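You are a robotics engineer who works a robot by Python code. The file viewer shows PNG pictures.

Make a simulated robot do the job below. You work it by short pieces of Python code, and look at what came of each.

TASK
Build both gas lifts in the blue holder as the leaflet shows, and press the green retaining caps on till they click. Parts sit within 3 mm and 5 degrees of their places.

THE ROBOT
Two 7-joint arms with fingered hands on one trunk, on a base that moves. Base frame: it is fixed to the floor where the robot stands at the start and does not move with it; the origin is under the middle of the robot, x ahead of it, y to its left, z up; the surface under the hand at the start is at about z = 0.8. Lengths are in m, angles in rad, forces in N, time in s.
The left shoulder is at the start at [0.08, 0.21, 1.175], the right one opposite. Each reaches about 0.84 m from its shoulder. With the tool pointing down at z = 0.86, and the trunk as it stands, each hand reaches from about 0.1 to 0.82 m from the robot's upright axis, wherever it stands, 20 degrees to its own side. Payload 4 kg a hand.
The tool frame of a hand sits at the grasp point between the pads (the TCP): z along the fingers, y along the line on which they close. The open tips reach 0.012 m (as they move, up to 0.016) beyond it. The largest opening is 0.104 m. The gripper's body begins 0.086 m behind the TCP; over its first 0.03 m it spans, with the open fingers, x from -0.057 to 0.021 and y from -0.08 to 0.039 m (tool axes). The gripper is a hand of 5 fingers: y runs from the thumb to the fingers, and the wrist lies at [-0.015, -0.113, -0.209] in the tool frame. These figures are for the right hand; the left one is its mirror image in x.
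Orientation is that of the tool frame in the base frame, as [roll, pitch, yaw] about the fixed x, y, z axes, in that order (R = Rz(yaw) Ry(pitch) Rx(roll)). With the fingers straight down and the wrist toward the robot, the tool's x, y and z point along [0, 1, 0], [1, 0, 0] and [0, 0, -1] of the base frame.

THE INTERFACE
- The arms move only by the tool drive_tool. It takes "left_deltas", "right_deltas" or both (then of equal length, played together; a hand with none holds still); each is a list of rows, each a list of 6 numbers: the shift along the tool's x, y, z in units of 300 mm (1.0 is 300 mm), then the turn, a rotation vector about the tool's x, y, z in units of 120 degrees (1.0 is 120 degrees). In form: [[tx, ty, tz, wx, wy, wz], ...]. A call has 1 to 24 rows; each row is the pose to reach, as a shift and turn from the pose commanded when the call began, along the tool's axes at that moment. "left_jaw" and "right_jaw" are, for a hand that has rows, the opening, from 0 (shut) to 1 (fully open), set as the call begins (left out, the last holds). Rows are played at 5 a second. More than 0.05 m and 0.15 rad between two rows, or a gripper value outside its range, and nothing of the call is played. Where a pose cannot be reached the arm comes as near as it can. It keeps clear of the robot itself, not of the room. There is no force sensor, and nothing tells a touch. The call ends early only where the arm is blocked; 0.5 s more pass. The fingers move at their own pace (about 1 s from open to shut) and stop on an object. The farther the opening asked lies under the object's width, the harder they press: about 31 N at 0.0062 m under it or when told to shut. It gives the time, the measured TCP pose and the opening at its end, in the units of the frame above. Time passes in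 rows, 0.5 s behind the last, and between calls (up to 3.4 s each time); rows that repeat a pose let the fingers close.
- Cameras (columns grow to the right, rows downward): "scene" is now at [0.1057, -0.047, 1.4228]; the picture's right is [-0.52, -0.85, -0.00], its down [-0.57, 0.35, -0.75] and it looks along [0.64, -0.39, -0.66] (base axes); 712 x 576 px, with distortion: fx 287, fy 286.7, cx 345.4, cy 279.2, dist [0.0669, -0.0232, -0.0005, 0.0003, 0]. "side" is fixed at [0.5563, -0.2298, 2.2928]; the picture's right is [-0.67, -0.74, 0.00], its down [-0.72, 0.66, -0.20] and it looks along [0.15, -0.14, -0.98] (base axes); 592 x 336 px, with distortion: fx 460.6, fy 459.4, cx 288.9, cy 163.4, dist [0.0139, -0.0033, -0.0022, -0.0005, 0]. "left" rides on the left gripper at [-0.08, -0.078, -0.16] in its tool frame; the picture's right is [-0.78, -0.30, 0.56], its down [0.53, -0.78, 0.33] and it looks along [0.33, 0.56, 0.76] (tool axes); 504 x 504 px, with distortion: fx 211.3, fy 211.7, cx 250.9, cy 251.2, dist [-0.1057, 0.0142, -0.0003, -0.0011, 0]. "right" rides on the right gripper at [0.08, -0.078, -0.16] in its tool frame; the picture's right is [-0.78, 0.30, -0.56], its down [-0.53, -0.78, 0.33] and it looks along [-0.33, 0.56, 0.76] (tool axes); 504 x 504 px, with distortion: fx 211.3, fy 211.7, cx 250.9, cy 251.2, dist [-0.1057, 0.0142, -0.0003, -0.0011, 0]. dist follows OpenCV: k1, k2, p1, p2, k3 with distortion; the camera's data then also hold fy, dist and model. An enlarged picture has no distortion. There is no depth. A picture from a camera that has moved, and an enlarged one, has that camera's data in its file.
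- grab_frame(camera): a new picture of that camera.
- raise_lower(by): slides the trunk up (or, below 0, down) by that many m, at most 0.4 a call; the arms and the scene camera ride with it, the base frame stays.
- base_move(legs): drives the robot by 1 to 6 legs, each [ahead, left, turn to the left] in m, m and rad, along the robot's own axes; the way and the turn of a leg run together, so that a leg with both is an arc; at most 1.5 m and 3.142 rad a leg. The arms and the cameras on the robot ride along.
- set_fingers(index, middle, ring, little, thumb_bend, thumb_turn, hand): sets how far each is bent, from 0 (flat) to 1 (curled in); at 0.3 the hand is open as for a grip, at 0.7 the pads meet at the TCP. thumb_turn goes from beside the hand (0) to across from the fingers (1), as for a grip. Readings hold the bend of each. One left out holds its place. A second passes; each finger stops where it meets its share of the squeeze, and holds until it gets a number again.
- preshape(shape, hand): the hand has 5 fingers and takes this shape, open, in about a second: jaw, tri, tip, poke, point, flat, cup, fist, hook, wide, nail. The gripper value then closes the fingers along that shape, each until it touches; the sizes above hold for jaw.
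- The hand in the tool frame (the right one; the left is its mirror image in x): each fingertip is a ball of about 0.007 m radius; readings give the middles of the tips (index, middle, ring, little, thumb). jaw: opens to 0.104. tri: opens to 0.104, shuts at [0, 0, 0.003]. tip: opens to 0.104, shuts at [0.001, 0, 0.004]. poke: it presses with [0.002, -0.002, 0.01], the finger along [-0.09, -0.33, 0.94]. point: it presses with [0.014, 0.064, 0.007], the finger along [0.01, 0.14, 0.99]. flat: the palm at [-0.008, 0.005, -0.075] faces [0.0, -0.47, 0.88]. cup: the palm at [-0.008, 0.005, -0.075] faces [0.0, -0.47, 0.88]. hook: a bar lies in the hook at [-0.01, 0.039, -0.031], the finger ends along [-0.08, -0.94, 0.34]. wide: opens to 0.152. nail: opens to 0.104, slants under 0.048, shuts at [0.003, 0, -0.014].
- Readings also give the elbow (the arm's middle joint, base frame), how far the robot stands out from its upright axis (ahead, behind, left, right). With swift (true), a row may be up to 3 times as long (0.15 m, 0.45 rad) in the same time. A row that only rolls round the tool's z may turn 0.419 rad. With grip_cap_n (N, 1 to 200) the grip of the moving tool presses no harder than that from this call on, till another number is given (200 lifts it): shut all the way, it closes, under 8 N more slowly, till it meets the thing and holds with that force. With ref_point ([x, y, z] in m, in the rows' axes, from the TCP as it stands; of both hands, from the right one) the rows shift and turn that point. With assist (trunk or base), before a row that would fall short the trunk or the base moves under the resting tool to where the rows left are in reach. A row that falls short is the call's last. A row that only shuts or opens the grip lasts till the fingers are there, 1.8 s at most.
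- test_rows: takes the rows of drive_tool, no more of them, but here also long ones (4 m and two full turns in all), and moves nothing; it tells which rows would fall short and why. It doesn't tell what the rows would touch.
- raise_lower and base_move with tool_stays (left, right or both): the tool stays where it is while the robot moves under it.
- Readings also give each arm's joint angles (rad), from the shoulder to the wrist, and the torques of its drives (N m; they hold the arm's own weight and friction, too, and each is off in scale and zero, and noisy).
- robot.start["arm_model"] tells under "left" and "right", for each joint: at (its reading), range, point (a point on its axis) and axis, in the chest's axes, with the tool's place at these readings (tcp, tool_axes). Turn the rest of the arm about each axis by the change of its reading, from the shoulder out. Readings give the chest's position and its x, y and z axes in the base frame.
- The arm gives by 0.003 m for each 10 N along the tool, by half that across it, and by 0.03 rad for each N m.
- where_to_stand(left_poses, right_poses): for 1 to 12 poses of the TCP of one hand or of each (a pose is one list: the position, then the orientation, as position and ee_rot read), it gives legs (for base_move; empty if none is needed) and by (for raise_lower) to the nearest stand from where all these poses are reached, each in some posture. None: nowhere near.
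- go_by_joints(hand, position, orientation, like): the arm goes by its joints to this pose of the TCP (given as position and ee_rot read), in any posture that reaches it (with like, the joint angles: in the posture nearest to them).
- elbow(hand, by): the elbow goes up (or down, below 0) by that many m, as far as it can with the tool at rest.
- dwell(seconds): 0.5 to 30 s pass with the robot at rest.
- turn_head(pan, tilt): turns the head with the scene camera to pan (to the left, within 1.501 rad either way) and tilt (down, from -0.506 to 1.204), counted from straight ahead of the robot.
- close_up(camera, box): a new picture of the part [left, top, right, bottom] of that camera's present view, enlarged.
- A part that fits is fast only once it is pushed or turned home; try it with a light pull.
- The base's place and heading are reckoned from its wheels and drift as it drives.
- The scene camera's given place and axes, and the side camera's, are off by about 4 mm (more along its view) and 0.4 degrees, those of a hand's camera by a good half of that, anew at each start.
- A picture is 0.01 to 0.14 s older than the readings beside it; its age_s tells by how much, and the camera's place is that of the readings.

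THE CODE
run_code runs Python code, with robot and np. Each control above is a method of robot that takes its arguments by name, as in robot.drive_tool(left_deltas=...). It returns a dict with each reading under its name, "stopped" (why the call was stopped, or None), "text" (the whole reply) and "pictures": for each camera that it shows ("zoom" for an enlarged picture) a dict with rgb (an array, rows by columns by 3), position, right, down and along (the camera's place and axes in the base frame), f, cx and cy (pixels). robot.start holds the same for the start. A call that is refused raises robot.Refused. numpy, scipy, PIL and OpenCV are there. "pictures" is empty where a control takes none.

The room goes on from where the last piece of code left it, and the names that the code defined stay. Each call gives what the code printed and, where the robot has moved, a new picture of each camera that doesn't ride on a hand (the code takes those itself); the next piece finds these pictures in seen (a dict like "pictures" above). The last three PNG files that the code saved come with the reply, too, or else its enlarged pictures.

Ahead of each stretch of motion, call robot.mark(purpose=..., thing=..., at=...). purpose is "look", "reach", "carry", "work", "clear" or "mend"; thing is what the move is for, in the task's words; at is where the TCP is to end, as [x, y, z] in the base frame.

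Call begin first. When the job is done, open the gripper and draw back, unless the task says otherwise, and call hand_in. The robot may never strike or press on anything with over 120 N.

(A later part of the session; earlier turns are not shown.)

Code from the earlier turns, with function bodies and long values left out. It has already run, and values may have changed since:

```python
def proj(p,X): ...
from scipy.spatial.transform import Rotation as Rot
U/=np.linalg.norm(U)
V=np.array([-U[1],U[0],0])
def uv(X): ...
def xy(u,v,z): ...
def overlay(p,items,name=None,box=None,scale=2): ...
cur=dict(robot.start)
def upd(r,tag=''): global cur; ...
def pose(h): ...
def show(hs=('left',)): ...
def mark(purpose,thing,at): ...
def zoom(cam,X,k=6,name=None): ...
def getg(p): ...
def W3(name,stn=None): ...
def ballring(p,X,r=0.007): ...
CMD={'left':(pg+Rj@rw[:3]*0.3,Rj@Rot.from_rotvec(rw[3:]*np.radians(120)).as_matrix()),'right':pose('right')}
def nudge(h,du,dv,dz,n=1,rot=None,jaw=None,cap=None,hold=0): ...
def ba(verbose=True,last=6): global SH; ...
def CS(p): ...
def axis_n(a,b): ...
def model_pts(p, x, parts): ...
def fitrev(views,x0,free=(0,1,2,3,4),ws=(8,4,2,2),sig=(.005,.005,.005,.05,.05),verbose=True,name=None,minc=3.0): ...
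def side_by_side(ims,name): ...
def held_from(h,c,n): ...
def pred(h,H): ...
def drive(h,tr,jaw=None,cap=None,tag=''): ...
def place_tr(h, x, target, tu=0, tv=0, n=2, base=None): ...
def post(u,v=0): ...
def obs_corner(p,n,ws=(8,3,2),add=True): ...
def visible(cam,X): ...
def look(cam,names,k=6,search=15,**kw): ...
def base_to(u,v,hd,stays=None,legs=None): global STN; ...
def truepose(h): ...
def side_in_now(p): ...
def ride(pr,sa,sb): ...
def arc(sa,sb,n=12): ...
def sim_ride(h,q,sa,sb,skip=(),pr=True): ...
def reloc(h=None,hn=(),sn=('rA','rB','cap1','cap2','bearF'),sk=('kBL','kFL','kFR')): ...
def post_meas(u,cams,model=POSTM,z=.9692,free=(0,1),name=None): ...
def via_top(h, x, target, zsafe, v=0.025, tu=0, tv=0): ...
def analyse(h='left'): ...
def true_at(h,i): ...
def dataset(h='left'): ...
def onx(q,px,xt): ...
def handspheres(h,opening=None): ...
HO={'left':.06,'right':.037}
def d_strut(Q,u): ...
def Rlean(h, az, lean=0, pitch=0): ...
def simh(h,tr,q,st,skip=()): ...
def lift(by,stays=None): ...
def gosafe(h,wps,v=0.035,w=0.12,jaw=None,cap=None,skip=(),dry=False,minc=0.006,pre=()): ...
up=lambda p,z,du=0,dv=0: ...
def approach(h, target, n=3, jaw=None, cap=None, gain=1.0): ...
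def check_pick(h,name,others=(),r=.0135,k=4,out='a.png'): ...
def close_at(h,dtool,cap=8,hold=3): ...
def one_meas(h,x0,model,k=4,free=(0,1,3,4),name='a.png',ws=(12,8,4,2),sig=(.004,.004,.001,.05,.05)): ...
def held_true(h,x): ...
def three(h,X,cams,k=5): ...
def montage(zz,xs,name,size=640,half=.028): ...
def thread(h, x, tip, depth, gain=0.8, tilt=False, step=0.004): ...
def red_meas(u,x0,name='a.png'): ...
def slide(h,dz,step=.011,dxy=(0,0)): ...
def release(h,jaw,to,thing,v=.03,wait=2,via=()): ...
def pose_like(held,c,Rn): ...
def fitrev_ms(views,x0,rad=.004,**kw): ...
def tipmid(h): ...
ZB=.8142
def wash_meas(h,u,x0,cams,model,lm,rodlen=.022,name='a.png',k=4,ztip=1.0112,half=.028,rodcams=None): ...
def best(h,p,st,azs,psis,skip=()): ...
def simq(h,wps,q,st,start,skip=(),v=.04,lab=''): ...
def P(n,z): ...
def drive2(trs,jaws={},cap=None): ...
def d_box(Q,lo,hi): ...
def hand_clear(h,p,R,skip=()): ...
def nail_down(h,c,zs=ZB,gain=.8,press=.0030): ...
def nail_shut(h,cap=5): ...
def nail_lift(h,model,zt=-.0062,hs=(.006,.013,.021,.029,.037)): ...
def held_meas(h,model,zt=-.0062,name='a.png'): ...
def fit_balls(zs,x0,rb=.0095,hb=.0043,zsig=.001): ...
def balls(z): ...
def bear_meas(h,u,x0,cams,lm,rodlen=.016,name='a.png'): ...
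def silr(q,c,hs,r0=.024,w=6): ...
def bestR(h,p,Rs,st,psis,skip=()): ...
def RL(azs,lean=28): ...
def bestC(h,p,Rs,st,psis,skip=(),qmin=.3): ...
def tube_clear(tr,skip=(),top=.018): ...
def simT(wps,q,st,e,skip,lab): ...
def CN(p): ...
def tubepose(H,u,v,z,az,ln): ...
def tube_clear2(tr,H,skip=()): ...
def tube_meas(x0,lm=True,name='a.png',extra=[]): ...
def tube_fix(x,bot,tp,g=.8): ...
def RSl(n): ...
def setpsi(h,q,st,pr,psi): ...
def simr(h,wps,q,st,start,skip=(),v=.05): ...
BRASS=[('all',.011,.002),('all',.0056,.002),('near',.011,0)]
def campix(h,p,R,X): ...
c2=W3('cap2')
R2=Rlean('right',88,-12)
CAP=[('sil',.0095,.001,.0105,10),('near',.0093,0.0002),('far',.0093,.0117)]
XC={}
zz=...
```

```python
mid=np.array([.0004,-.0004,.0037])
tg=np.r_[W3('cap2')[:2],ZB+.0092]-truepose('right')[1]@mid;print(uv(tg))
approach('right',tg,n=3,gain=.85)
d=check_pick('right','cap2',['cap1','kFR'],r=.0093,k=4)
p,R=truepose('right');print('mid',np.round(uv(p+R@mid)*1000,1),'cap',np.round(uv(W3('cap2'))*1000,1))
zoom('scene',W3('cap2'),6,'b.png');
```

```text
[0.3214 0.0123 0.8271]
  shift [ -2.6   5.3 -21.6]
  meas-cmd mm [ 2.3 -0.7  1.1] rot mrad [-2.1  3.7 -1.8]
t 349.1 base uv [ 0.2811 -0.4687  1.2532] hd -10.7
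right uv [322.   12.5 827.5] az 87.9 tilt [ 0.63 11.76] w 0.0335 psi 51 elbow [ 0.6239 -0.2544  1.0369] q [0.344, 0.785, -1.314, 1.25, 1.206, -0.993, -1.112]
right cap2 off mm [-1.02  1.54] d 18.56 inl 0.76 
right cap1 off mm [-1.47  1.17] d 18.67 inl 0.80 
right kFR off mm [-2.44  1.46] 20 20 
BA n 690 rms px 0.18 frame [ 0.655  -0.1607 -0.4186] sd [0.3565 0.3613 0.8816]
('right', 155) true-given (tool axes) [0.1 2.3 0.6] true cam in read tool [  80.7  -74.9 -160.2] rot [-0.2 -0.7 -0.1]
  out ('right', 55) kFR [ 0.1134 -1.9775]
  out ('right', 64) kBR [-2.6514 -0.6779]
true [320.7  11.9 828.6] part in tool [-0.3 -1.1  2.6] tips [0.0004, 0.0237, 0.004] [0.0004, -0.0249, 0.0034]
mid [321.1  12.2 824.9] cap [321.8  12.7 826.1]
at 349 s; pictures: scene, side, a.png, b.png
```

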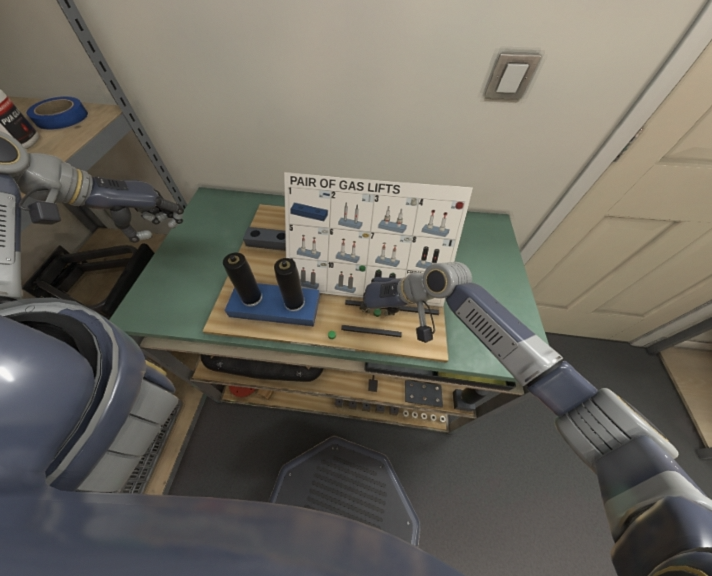

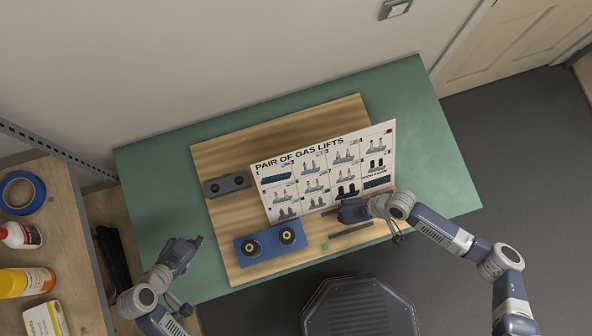

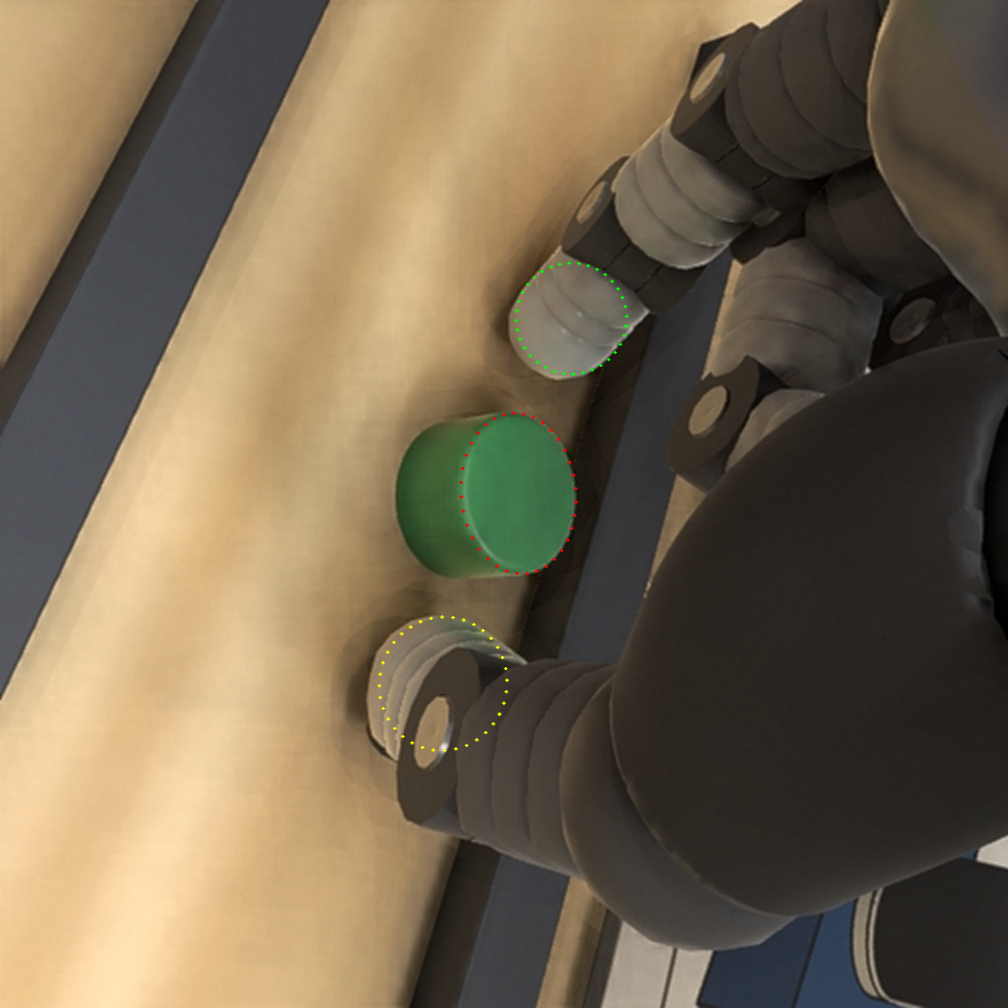

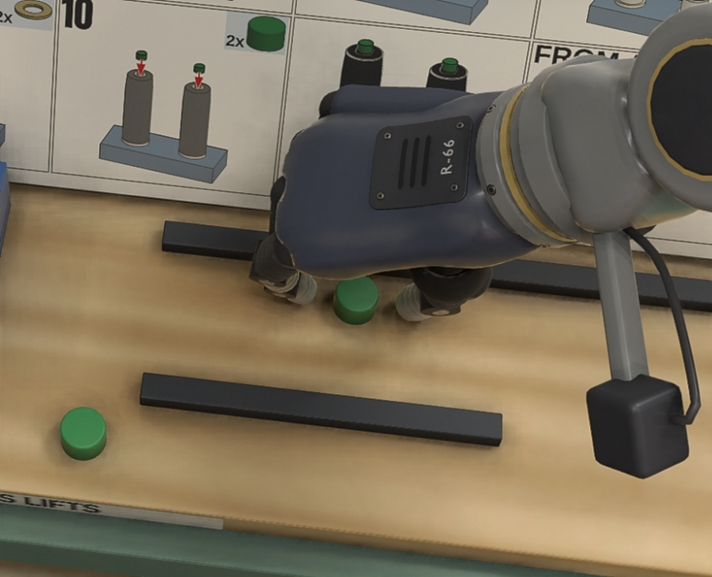

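```python
nudge('right',.3,.3,-1.8,n=1,jaw=0,cap=15,hold=4)
print(cur['right_fingertips'])
look('right',['cap1','kFR'],search=8);look('scene',['cap1','kFR','kFL','rA'],search=8);ba(False,last=0)
zz=three('right',W3('cap2'),('right','scene'),4)
x=fitrev([(CS(z),CAP) for z in zz],XC['cap2'],ws=(6,4,2))
montage(zz,[(x,CAP)],'a.png',half=.028)
p,R=truepose('right');print('tips',np.round(uv(p+R@np.array(cur['right_fingertips'][0]))*1000,1),np.round(uv(p+R@np.array(cur['right_fingertips'][4]))*1000,1))
```

```text
meas-cmd mm [-0.7 -1.9  3.6] rot mrad [10.4 -2.4 -5.8]
t 350.6 base uv [ 0.281  -0.4687  1.2543] hd -10.7
right uv [319.4  11.6 828.2] az 87.7 tilt [-0.1  11.79] w 0.0127 psi 50 elbow [ 0.6248 -0.257   1.0344] q [0.346, 0.78, -1.311, 1.248, 1.216, -0.988, -1.126]
[[-0.0007, 0.0144, 0.0045], [-0.0092, -0.0051, -0.0484], [-0.0245, -0.007, -0.0557], [-0.0358, -0.0083, -0.0625], [0.0001, -0.0139, 0.0029]]
right cap1 off mm [ 1.39 -0.64] d 18.45 inl 0.76 
right kFR off mm [ 1.84 -1.01] 20 20 
scene cap1 off mm [-0.27  0.08] d 18.45 inl 0.84 
scene kFR off mm [-0.24 -0.02] 20 20 
scene kFL off mm [-0.34  0.13] 20 20 
scene rA off mm [-0.16  0.13] d 29.08 inl 1.00 
BA n 696 rms px 0.18 frame [ 0.655  -0.1607 -0.4186] sd [0.3464 0.3507 0.8741]
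  out ('right', 55) kFR [ 0.1054 -1.978 ]
  out ('right', 64) kBR [-2.658  -0.6704]
rev [319.41  17.77 809.53] tilt deg [  3.44 -13.79] inl 46 of 160
tips [304.   13.9 824.6] [332.2  11.7 825.7]
at 351 s; pictures: scene, side, a.png
```

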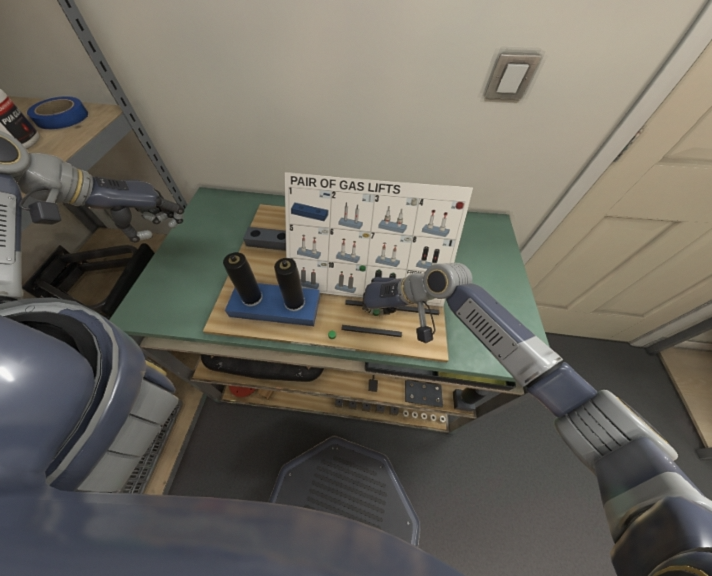

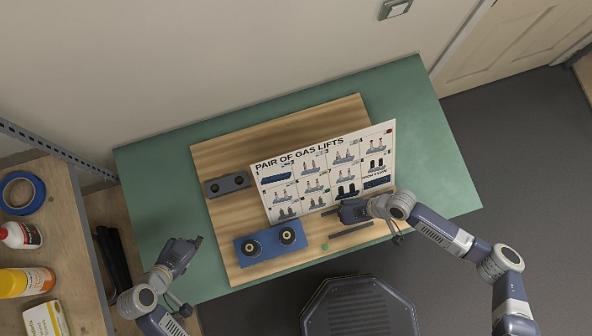

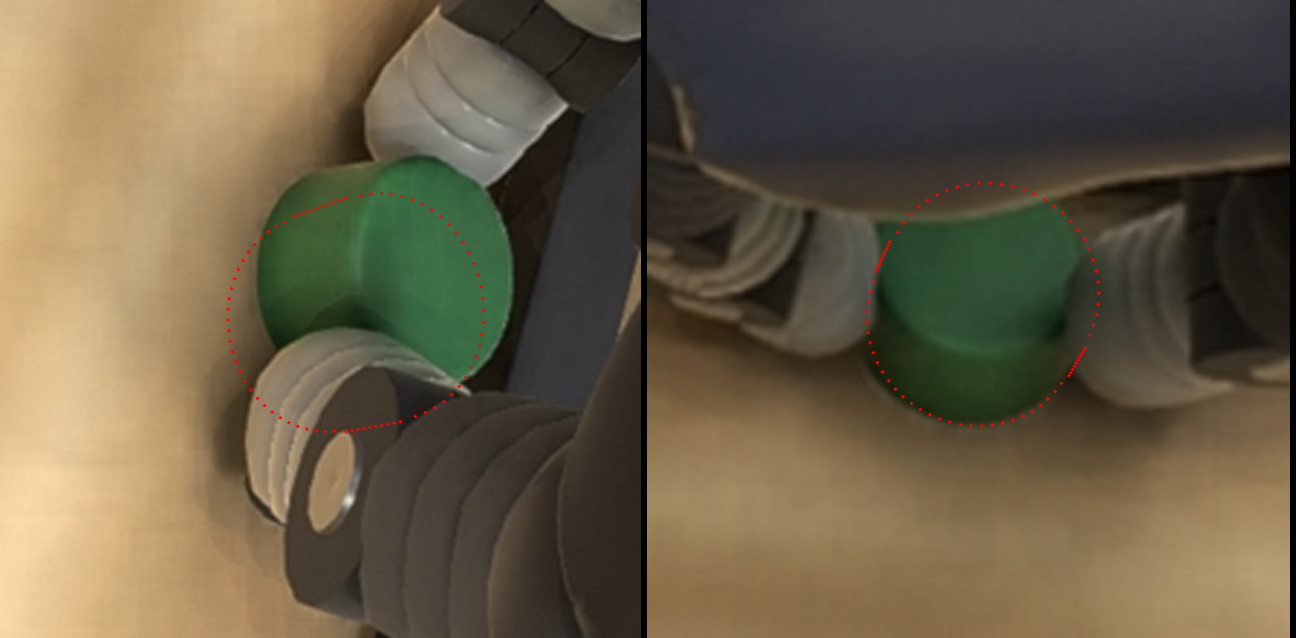

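```python
CAP2=CAP+[('near',.0088,.012)]
x=fitrev_ms([(CS(z),CAP) for z in zz],np.r_[xy(.318,.013,ZB),0,0],rad=.002,free=(0,1),ws=(8,4,2))
x_=fitrev([(CS(z),CAP) for z in zz],x,ws=(3,2,2))
ims=[]
T=p+np.array(cur['right_fingertips'])@R.T
for z in zz:
    q=CS(z);c=x[:3]+[0,0,.008];hp=.028*q['f']/((c-q['position'])@q['along']);cc=proj(q,c)[0]
    ims.append(overlay(q,[model_pts(q,x,CAP2)[0]]+[ballring(q,T[i]) for i in (0,4)],box=(cc[0]-hp,cc[1]-hp,cc[0]+hp,cc[1]+hp),scale=900/2/hp))
side_by_side(ims,'a.png')
print(cur['text'][:1500])
```

```text
rev [317.65  14.39 814.2 ] tilt deg [0. 0.] inl 63 of 160
rev [318.18  13.22 815.61] tilt deg [1.24 0.95] inl 92 of 160
clock: 350.6
left_position: [0.7421, -0.0351, 1.0295]
left_ee_rot: [3.072, -0.001, 0.312]
left_grip_width: 0.0325
left_shape: nail
left_bend: [0.69, 0.93, 0.95, 0.96, 0.5, 1.0]
left_fingertips: [[-0.0022, 0.0247, -0.013], [0.0088, -0.0043, -0.0466], [0.025, -0.0068, -0.0554], [0.0362, -0.0076, -0.0619], [-0.002, -0.0254, -0.0148]]
left_joint angles: [1.548, 1.101, -0.948, 1.292, 1.555, -1.63, -1.047]
left_joint torques: [-0.4, 13.17, 5.15, 2.32, 0.58, 0.42, 0.03]
left_elbow: [0.4412, 0.1223, 1.1097]
right_position: [0.5358, -0.4572, 0.8282]
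right_ee_rot: [3.131, 0.207, 2.68]
right_grip_width: 0.0127
right_shape: tip
right_bend: [0.62, 0.93, 0.95, 0.97, 0.65, 1.0]
right_fingertips: [[-0.0007, 0.0144, 0.0045], [-0.0092, -0.0051, -0.0484], [-0.0245, -0.007, -0.0557], [-0.0358, -0.0083, -0.0625], [0.0001, -0.0139, 0.0029]]
right_joint angles: [0.346, 0.78, -1.311, 1.248, 1.216, -0.988, -1.126]
right_joint torques: [2.51, 9.43, 1.45, 1.43, -1.0, -0.52, 0.05]
right_elbow: [0.1662, -0.627, 1.0344]
right joints allow a turn about the tool's z of: [4.014, -2.269]
trunk travel left (down, up): [-0.629, 0.211]
robot x, y, heading: [0.1125, -0.2269, -0.606]
stands out: [0.521, 0.27, 0.661, 0.373]
chest position: [0.1176, -0.2269, 1.2543]
chest axes: [[0.8225, -0.5688, -0.0015], [0.5688, 0.8225, -0.0018], [0.0023, 0.0006, 1.0]]
head pan, tilt: [0.302, 0.951]
at 351 s; pictures: a.png
```

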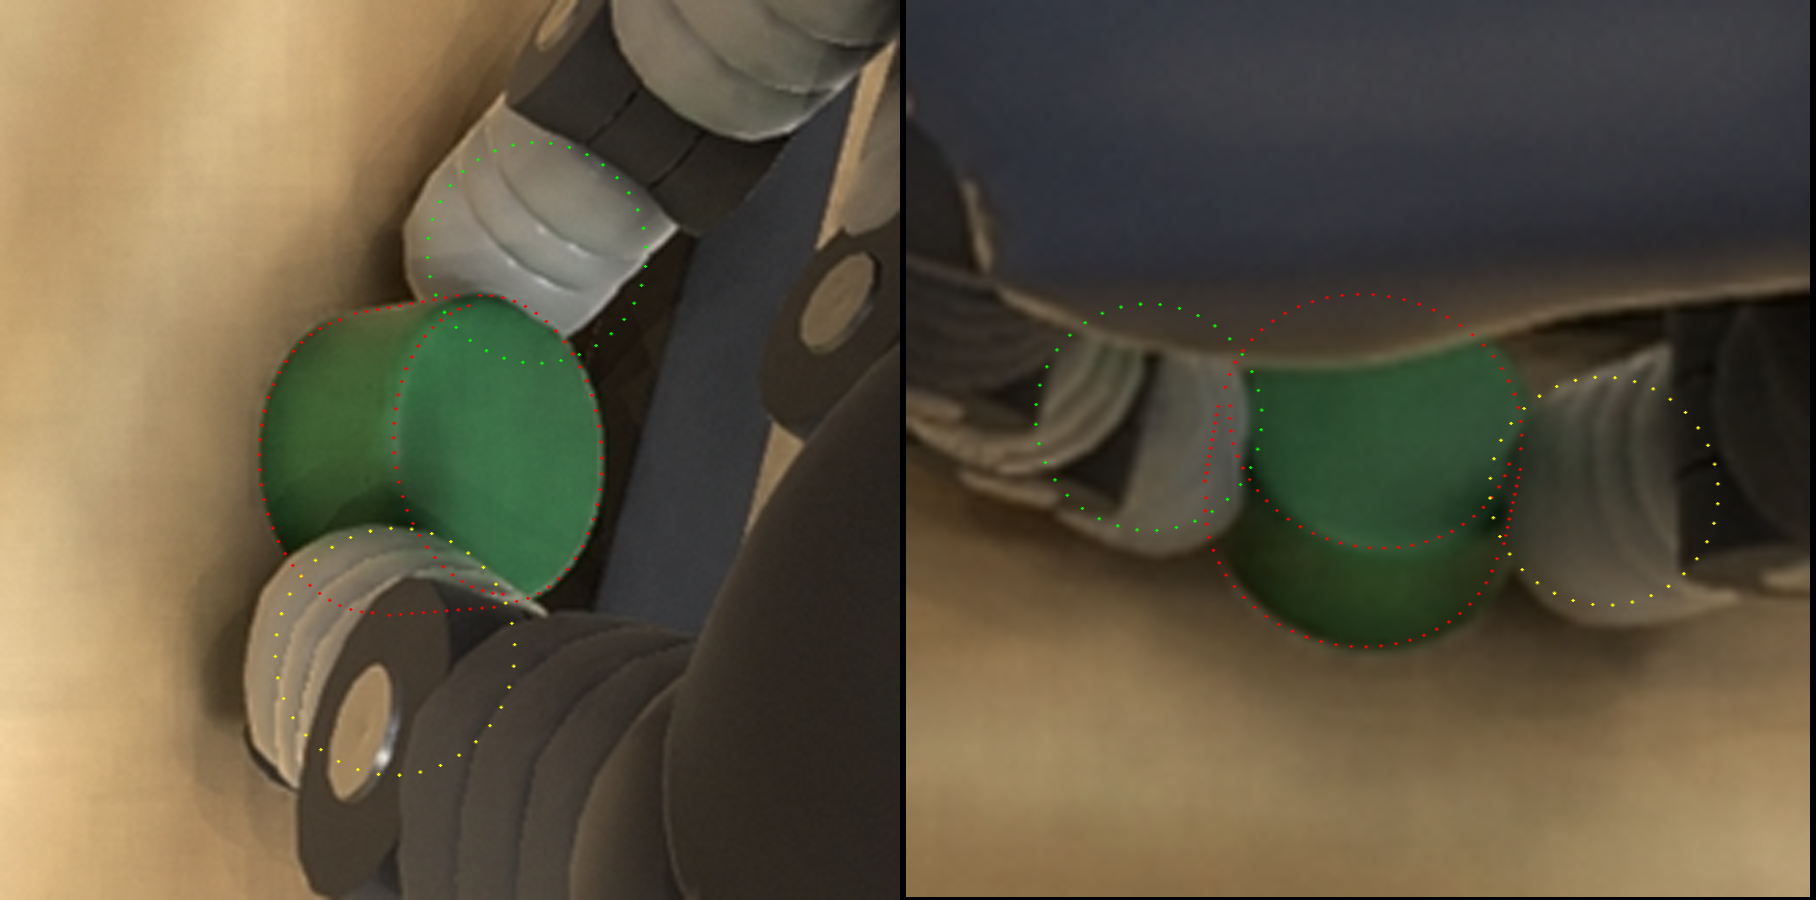

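```python
x=x_;H=held_true('right',x) if False else held_from('right',x[:3],axis_n(*x[3:]))
for n in ('cap2',):
    pass
mark('carry','first green retaining cap',xy(.1096,0,1.016))
p,R=CMD['right']
drive('right',[(up(p,dz,0,-dz*.25),R) for dz in (.006,.016,.028,.036)]);show(('right',));print(cur['right_fingertips'])
look('right',['cap1','kFR'],search=8);look('scene',['cap1','kFR','kFL','rA'],search=8);ba(False,last=0)
x0=pred('right',H);zz=three('right',x0[:3],('right','scene'),4)
x=fitrev_ms([(CS(z),CAP) for z in zz],x0,rad=.002,ws=(8,4,2,2))
montage(zz,[(x,CAP2)],'a.png',half=.028)
```

```text
  meas-cmd mm [ 3.1 -2.2 -0.7] rot mrad [ 1.9  5.1 -5.1]
t 351.9 base uv [ 0.2811 -0.4687  1.2528] hd -10.7
right uv [323.1   2.2 859.9] az 87.7 tilt [ 0.5 11.6] w 0.0104 psi 50 elbow [ 0.634  -0.2576  1.0413] q [0.384, 0.805, -1.307, 1.365, 1.182, -1.065, -1.03]
[[0.0012, 0.0143, 0.0048], [-0.0091, -0.0023, -0.0586], [-0.0251, -0.0065, -0.0654], [-0.0359, -0.0059, -0.07], [0.0001, -0.0133, 0.0028]]
right cap1 off mm [ 0.07 -0.47] d 18.48 inl 0.76 
right kFR off mm [-0.09 -0.59] 20 20 
scene cap1 off mm [-0.35 -0.07] d 18.45 inl 0.88 
scene kFR off mm [-0.31 -0.04] 20 20 
scene kFL off mm [-0.43  0.06] 20 20 
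scene rA off mm [-0.27  0.03] d 29.06 inl 1.00 
BA n 702 rms px 0.18 frame [ 0.655  -0.1606 -0.4186] sd [0.3385 0.342  0.8684]
  out ('right', 55) kFR [ 0.0998 -1.9768]
  out ('right', 64) kBR [-2.6618 -0.6655]
rev [322.71   4.29 848.39] tilt deg [-5.71  1.63] inl 88 of 160
at 352 s; pictures: scene, side, a.png
```

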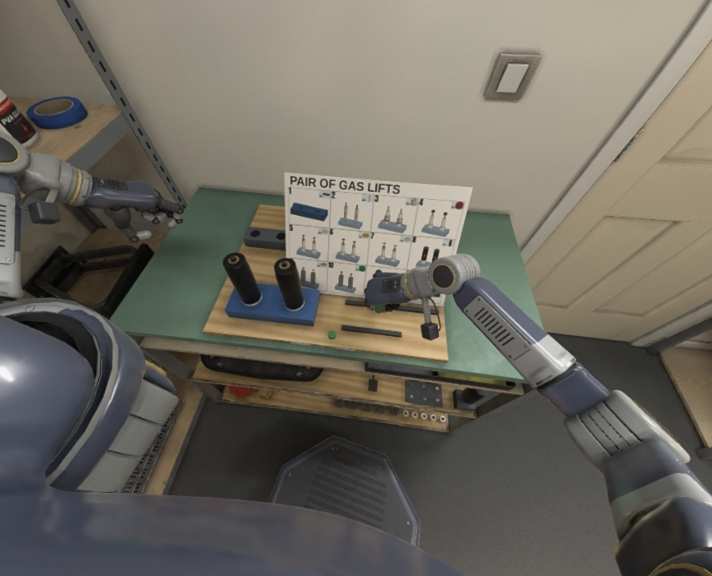

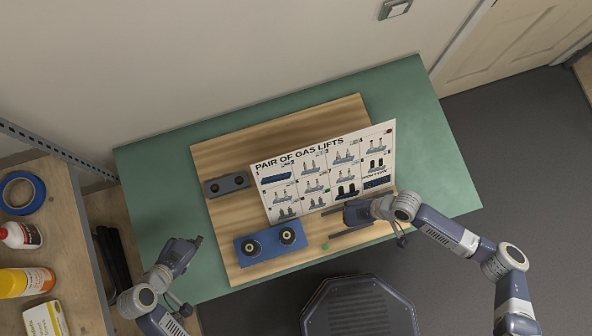

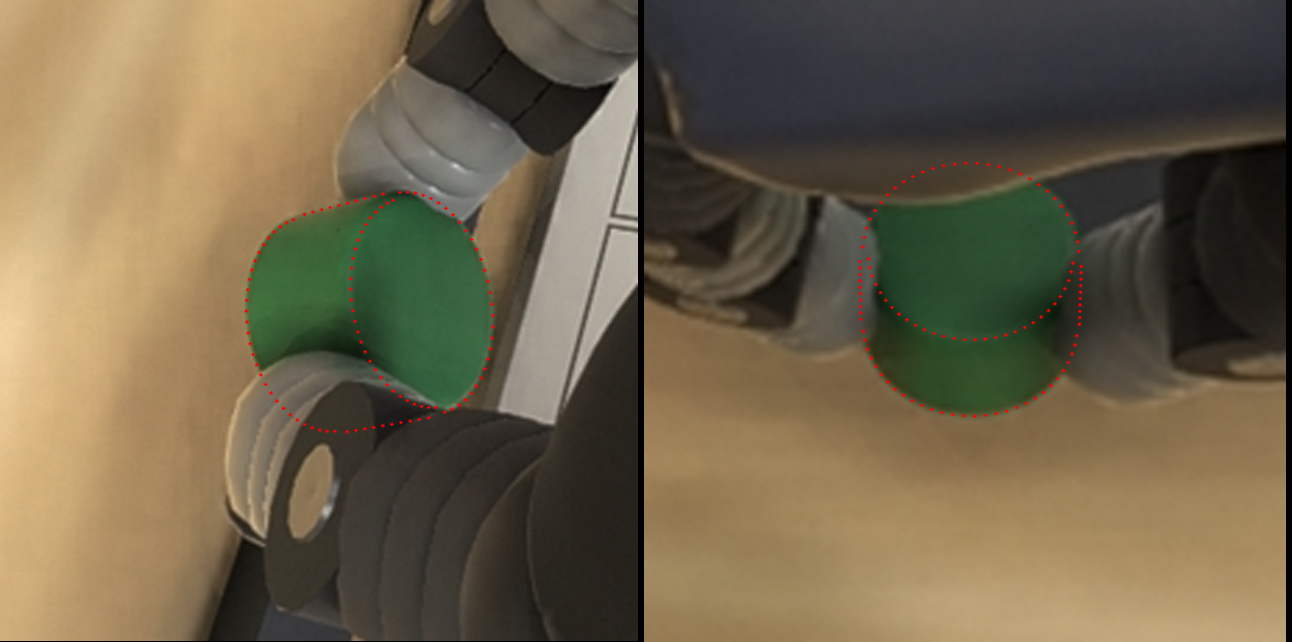

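```python
LM6={'left':['kFL','kBL'],'right':['cap1','kFR','kFL'],'scene':['cap1','kFR','kFL','rA']}
H=held_from('right',x[:3],axis_n(*x[3:]));HO['right']=.014
pB,RB=pose_like(H,xy(.1096,.0003,1.0112+.009),Rlean('right',78,-12));print(uv(pB))
Rm=Rot.from_rotvec(Rot.from_matrix(RB@CMD['right'][1].T).as_rotvec()*.6).as_matrix()@CMD['right'][1]
wp=[(xy(.275,-.012,.965),Rm),(xy(.175,-.006,1.042),RB),(pB,RB)]
tr=gosafe('right',wp,v=.035,dry=True)
print([ {k:round(v*1000) for k,v in hand_clear('right',p,R).items() if v<.03} for p,R in tr])
```

```text
[ 0.1107 -0.0023  1.0316]
rows 11 err 0.0000 lim 0.83 psi 56 q [-0.25  1.18 -1.12  1.29  0.99 -1.09 -0.24] {'leaf': 0.058, 'B': 0.018, 'A': 0.066}
      hand {'B': 18}
[{}, {}, {}, {}, {}, {}, {}, {}, {'B': 29}, {'B': 22}, {'B': 18}]
at 352 s; pictures: none, as the robot has not moved
```

```python
gosafe('right',wp,v=.035)
x,xr,zz=wash_meas('right',.1096,pred('right',H),('right','left','scene'),CAP,LM6,rodlen=.009)
print(cur['right_fingertips'])
```

```text
rows 11 err 0.0000 lim 0.83 psi 56 q [-0.25  1.18 -1.12  1.29  0.99 -1.09 -0.24] {'leaf': 0.058, 'B': 0.018, 'A': 0.066}
      hand {'B': 18}
  meas-cmd mm [ 1.3 -2.9 -0.2] rot mrad [0.2 1.3 4.4]
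t 354.6 base uv [ 0.2811 -0.4687  1.2546] hd -10.7
right uv [ 112.    -5.2 1031.4] az 78.3 tilt [-2.79 13.75] w 0.0096 psi 56 elbow [ 0.5096 -0.1539  1.1304] q [-0.225, 1.173, -1.124, 1.33, 0.981, -1.096, -0.227]
left kFL off mm [-0.24  0.33] 20 20 
left kBL off mm [-0.19  0.31] 20 20 
right cap1 off mm [-1.2   0.92] d 18.20 inl 0.73 
right kFR off mm [-1.23  0.89] 20 20 
right kFL off mm [-1.63  1.09] 18 20 
scene cap1 off mm [-0.15 -0.03] d 18.41 inl 0.87 
scene kFR off mm [-0.16 -0.13] 20 20 
scene kFL off mm [-0.28  0.04] 20 20 
scene rA off mm [-0.28 -0.08] d 28.85 inl 0.39 REJ
BA n 710 rms px 0.18 frame [ 0.655  -0.1606 -0.4186] sd [0.3294 0.329  0.8594]
  out ('right', 55) kFR [ 0.098  -1.9781]
  out ('right', 64) kBR [-2.66   -0.6619]
rev [ 110.71   -1.6  1019.18] tilt deg [-0.59 -1.17] inl 93 of 240
rev [ 108.59   -0.36 1011.2 ] tilt deg [0. 0.] inl 70 of 264
[[0.0001, 0.0148, 0.0042], [-0.0083, -0.0026, -0.0591], [-0.0256, -0.0047, -0.0658], [-0.0366, -0.006, -0.0709], [0.0016, -0.0126, 0.0027]]
at 355 s; pictures: scene, side, a.png
```

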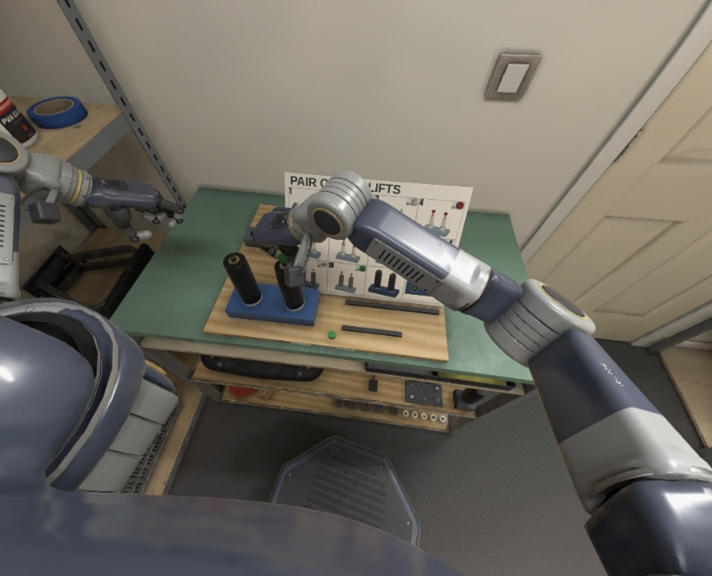

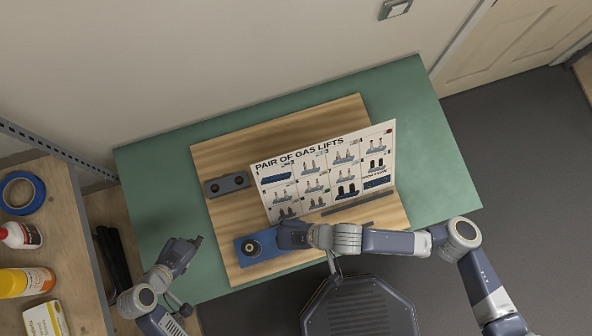

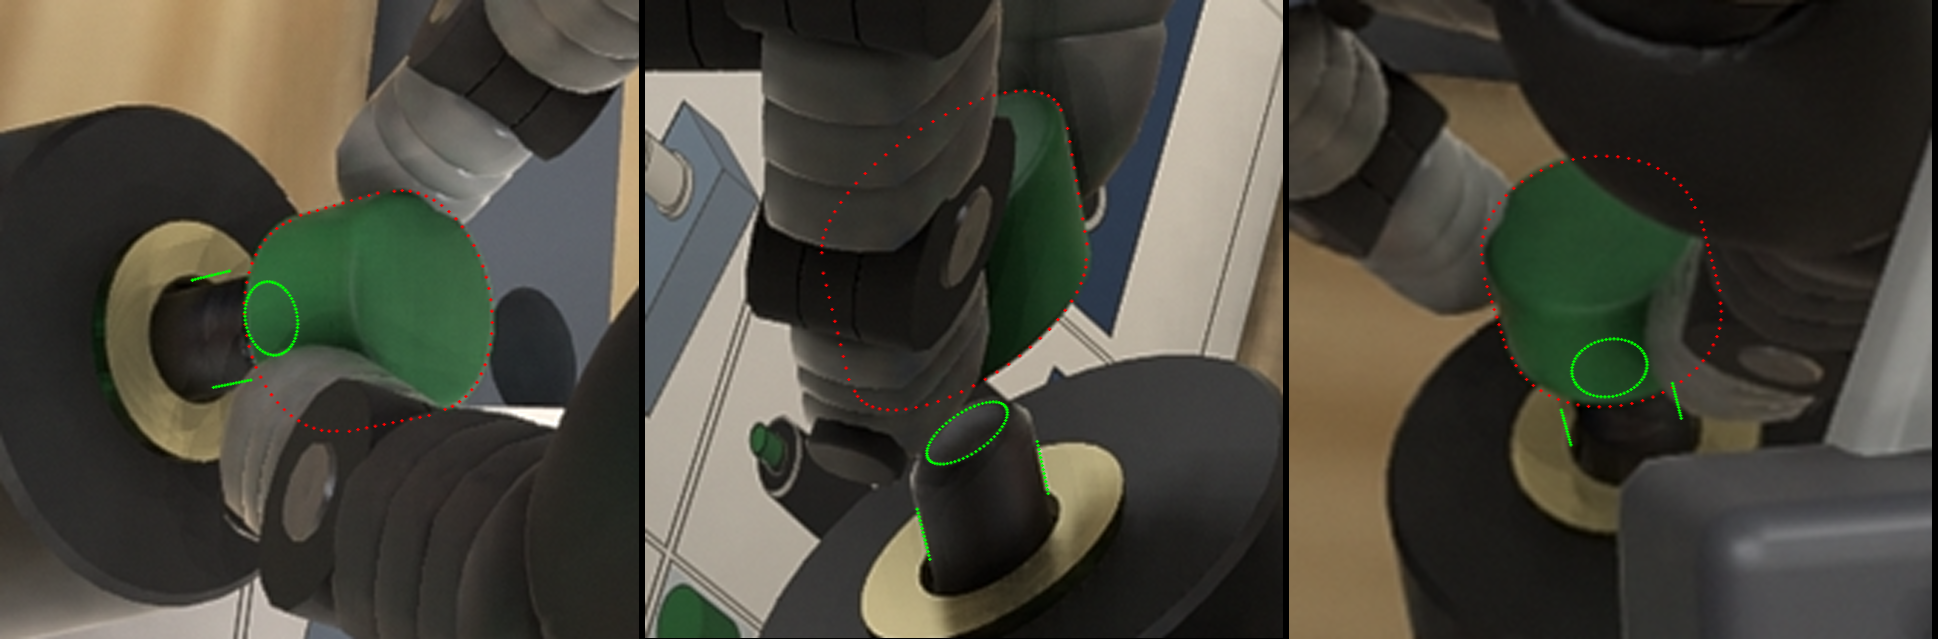

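```python
def rod_fit(zz,u,tipcams=('left',)):
    vs=[(CS(z),[('sil',.0049,-.009,-.004,12)]+([('all',.0033,0)] if z['cam'] in tipcams else [])) for z in zz]
    xr=fitrev(vs,np.r_[xy(u,0,1.0112),0,0],free=(0,1),ws=(8,5,3,2))
    xw=fitrev([(CS(z),BRASS) for z in zz],np.r_[xy(u,0,.999),0,0],free=(0,1,2),ws=(8,5,3,2))
    return xr,xw
xr,xw=rod_fit(zz,.1096)
H=held_from('right',x[:3],axis_n(*x[3:]))
tgt=np.r_[x[:2]+(xr[:2]-x[:2])*.8,xr[2]+.003]
drive('right',place_tr('right',x,tgt,0,0,2));show(('right',))
x,_,zz=wash_meas('right',.1096,pred('right',H),('right','left','scene'),CAP,LM6,rodlen=.009)
xr,xw=rod_fit(zz,.1096)
```

```text
rev [ 108.43   -0.37 1011.2 ] tilt deg [0. 0.] inl 57 of 132
rev [108.75   0.1  998.49] tilt deg [0. 0.] inl 186 of 450
  meas-cmd mm [ 2.5 -1.4  0.1] rot mrad [ 5.  -1.4 -4.2]
t 355.4 base uv [ 0.2812 -0.4687  1.2546] hd -10.7
right uv [ 111.7   -2.5 1026.7] az 77.7 tilt [-3.55 12.67] w 0.0099 psi 56 elbow [ 0.5079 -0.1534  1.1232] q [-0.227, 1.161, -1.117, 1.312, 0.991, -1.08, -0.232]
left kFL off mm [-0.27  0.58] 14 20 
left kBL off mm [-0.22  0.27] 20 20 
right cap1 off mm [-0.25 -0.53] d 18.13 inl 0.71 
right kFR off mm [-0.23 -0.69] 20 20 
right kFL off mm [ 0.13 -0.5 ] 18 20 
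scene cap1 off mm [-0.2  -0.08] d 18.41 inl 0.86 
scene kFR off mm [-0.2  -0.19] 20 20 
scene kFL off mm [-0.33 -0.02] 20 20 
scene rA off mm [-0.37 -0.08] d 28.76 inl 0.47 REJ
BA n 718 rms px 0.18 frame [ 0.6551 -0.1606 -0.4187] sd [0.322  0.3187 0.8524]
  out ('right', 55) kFR [ 0.0935 -1.9762]
  out ('right', 64) kBR [-2.6618 -0.6613]
rev [ 109.55    0.06 1014.74] tilt deg [0.37 0.95] inl 107 of 240
rev [ 108.6    -0.55 1011.2 ] tilt deg [0. 0.] inl 54 of 264
rev [ 108.5   -0.6 1011.2] tilt deg [0. 0.] inl 43 of 132
rev [108.92  -0.13 998.9 ] tilt deg [0. 0.] inl 175 of 450
at 355 s; pictures: scene, side, a.png
```

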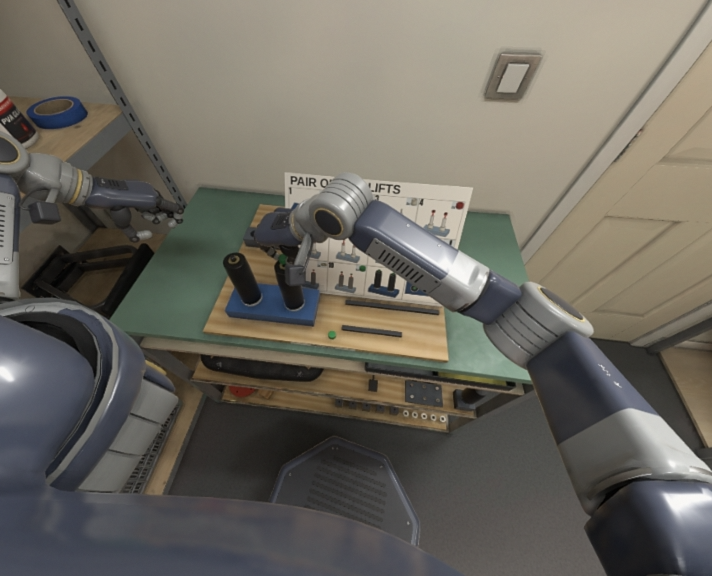

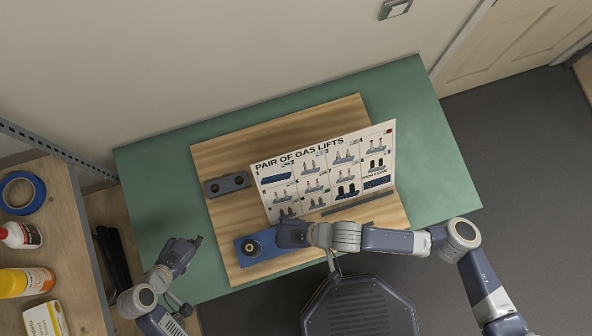

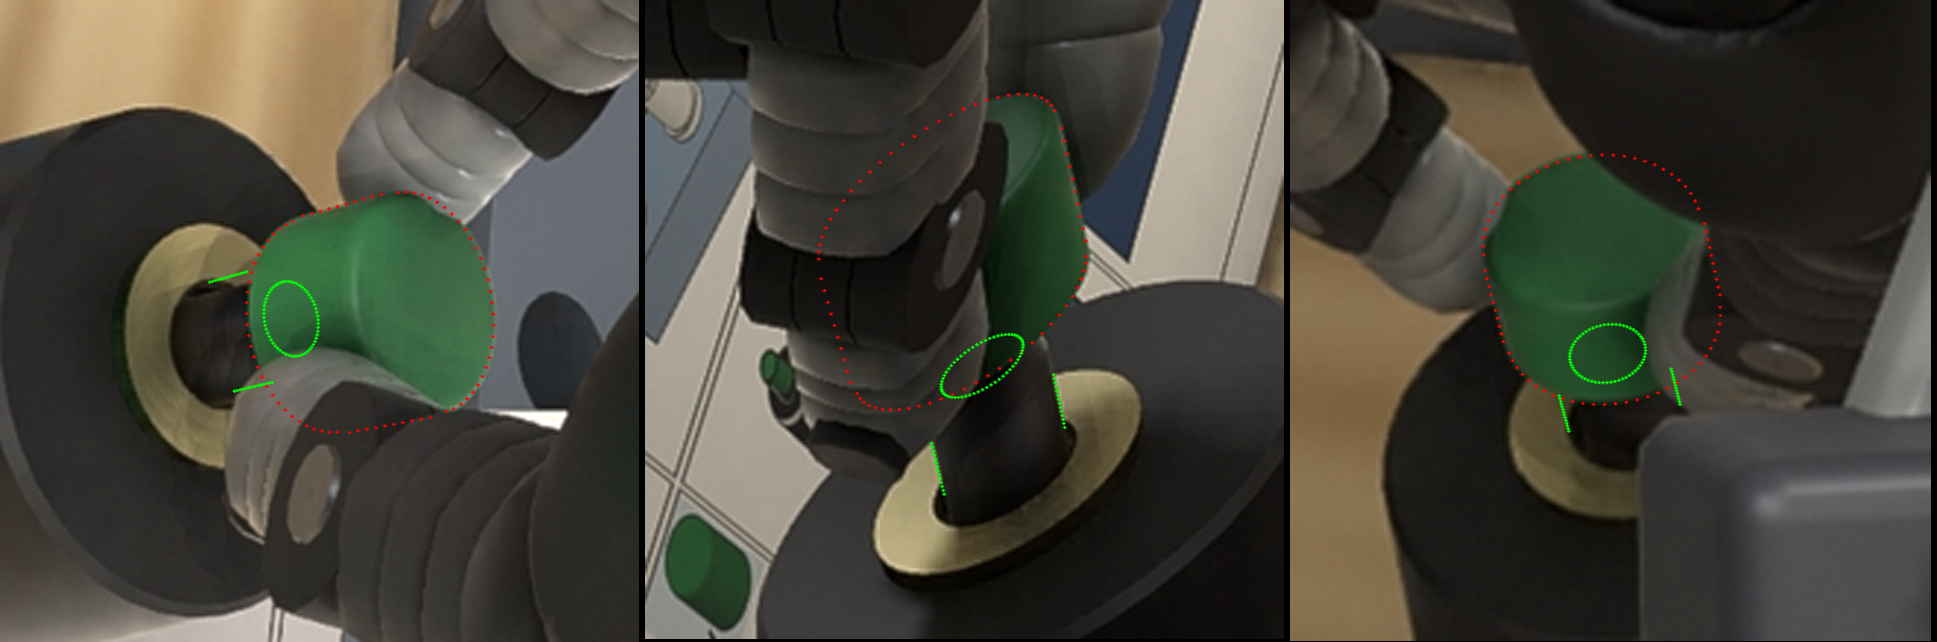

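```python
H=held_from('right',x[:3],axis_n(*x[3:]))
mark('work','first green retaining cap',pose('right')[0]-[0,0,.0137])
thread('right',x,np.r_[xy(.1089,-.0002,1.0112)],.0102,gain=.7,step=.003)
print('pred',np.round(uv(pred('right',H)[:3])*1000,1));print(cur['right_fingertips'],cur['right_joint torques'])
x,_,zz=wash_meas('right',.1096,pred('right',H),('right','left','scene'),CAP,LM6,rodlen=.009)
montage(zz,[(x,CAP)],'a.png')
```

```text
meas-cmd mm [2.9 1.3 1.9] rot mrad [ 5.3 -4.2 -5.8]
t 356.7 base uv [ 0.2813 -0.4687  1.2546] hd -10.7
right uv [ 111.6    0.  1014.7] az 77.6 tilt [-3.61 12.81] w 0.01 psi 55 elbow [ 0.5089 -0.1594  1.1201] q [-0.223, 1.136, -1.126, 1.307, 0.977, -1.058, -0.243]
pred [ 109.4    2.6 1002.8]
[[0.0016, 0.0148, 0.0047], [-0.0098, -0.0021, -0.0587], [-0.0256, -0.0047, -0.0658], [-0.0366, -0.006, -0.0709], [0.0016, -0.0126, 0.0027]] [2.01, 13.39, 3.73, 2.76, -0.44, 0.54, 0.01]
left kFL off mm [-0.28  0.2 ] 20 20 
left kBL off mm [-0.23  0.2 ] 20 20 
right cap1 off mm [-0.69 -0.19] d 18.11 inl 0.71 
right kFR off mm [-0.62 -0.43] 20 20 
right kFL off mm [-0.22 -0.48] 18 20 
scene cap1 off mm [-0.15  0.01] d 18.41 inl 0.83 
scene kFR off mm [-0.18 -0.1 ] 20 20 
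scene kFL off mm [-0.29  0.06] 20 20 
scene rA off mm [-0.24  0.03] d 29.00 inl 0.70 
BA n 727 rms px 0.18 frame [ 0.6551 -0.1605 -0.4187] sd [0.3154 0.3102 0.8454]
  out ('right', 55) kFR [ 0.0904 -1.9777]
  out ('right', 64) kBR [-2.663  -0.6576]
rev [ 109.92    1.75 1002.96] tilt deg [ 3.4  -3.85] inl 97 of 240
rev [ 112.64   -0.73 1011.2 ] tilt deg [0. 0.] inl 33 of 264
at 357 s; pictures: scene, side, a.png
```

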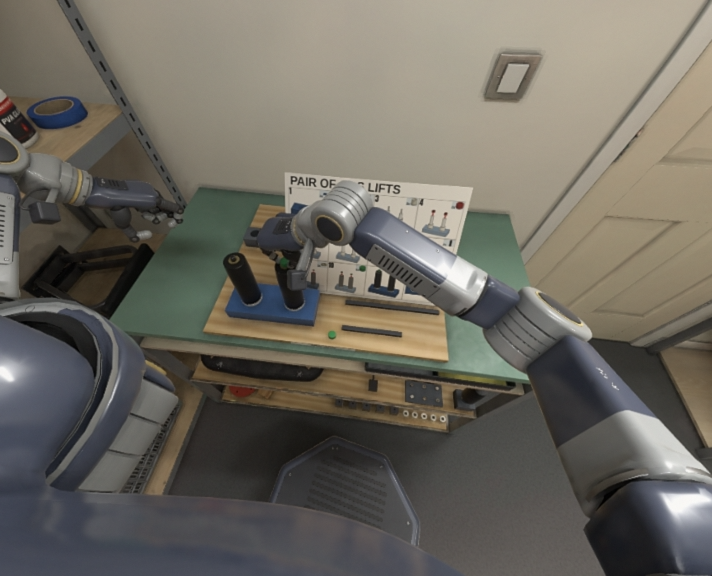

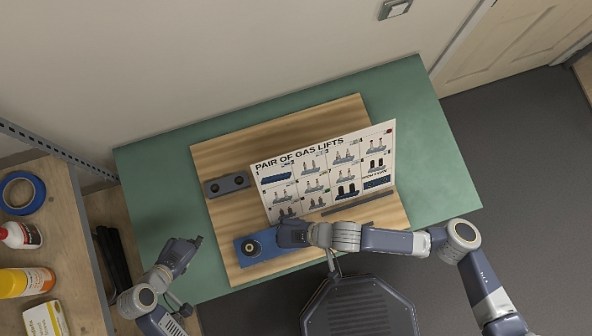

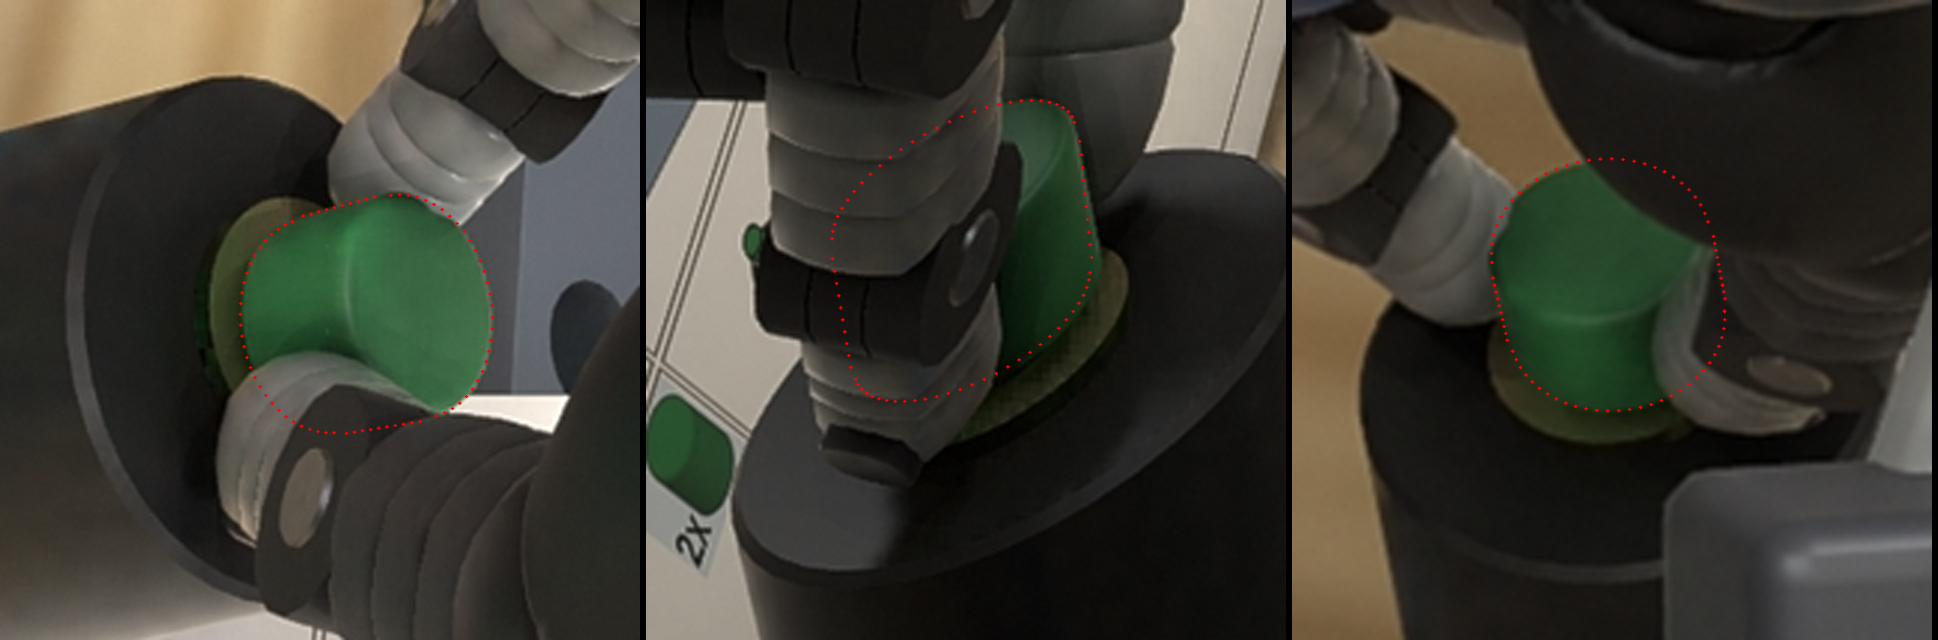

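```python
p,R=CMD['right'];pfree=p.copy()
drive('right',[(up(p,-dz,-.0005,-.002),R) for dz in (.0025,.005,.007,.008,.008)],jaw=0,cap=30);show(('right',))
print('pred',np.round(uv(pred('right',H)[:3])*1000,1));print(cur['right_fingertips'],cur['right_joint torques'])
x,_,zz=wash_meas('right',.1096,np.r_[xy(.1092,0.0005,1.0015),0,0],('right','left','scene'),CAP,LM6,rodlen=.009)
montage(zz,[(x,CAP)],'a.png')
```

```text
meas-cmd mm [ 1.8 -1.3  2.4] rot mrad [ 5.3 -4.2 -5.8]
t 358.2 base uv [ 0.2813 -0.4687  1.2539] hd -10.7
right uv [ 110.    -4.5 1007.2] az 77.6 tilt [-3.61 12.81] w 0.0043 psi 55 elbow [ 0.5095 -0.1598  1.1148] q [-0.223, 1.119, -1.133, 1.312, 0.96, -1.047, -0.237]
pred [107.9  -2.  995.3]
[[0.0049, -0.0073, -0.0015], [-0.0087, -0.0038, -0.0481], [-0.0249, -0.007, -0.0551], [-0.0351, -0.0079, -0.062], [-0.005, 0.0014, -0.0028]] [1.42, 12.58, 2.96, 2.02, -0.38, 0.47, 0.02]
left kFL off mm [-0.27  0.46] 10 20 REJ
left kBL off mm [-0.24  0.3 ] 20 20 
right cap1 off mm [0.42 0.16] d 18.14 inl 0.74 
right kFR off mm [-0.3   0.85] 20 20 
right kFL off mm [-0.01 -1.56] 18 20 
scene cap1 off mm [-0.19 -0.06] d 18.43 inl 0.89 
scene kFR off mm [-0.08  0.33] 20 20 
scene kFL off mm [0.02 0.38] 20 20 
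scene rA off mm [-0.09  0.13] d 29.09 inl 1.00 
BA n 735 rms px 0.23 frame [ 0.6551 -0.1605 -0.4185] sd [0.3101 0.3035 0.8405]
  out ('right', 55) kFR [ 0.1108 -1.981 ]
  out ('right', 64) kBR [-2.6752 -0.6687]
  out ('right', 161) kFR [-4.7924  1.7159]
  out ('right', 161) kFL [1.9753 0.7344]
rev [ 108.89    1.05 1001.03] tilt deg [-9.13 12.28] inl 53 of 240
rev [ 110.52   -1.13 1011.2 ] tilt deg [0. 0.] inl 29 of 264
at 360 s; pictures: scene, side, a.png
```

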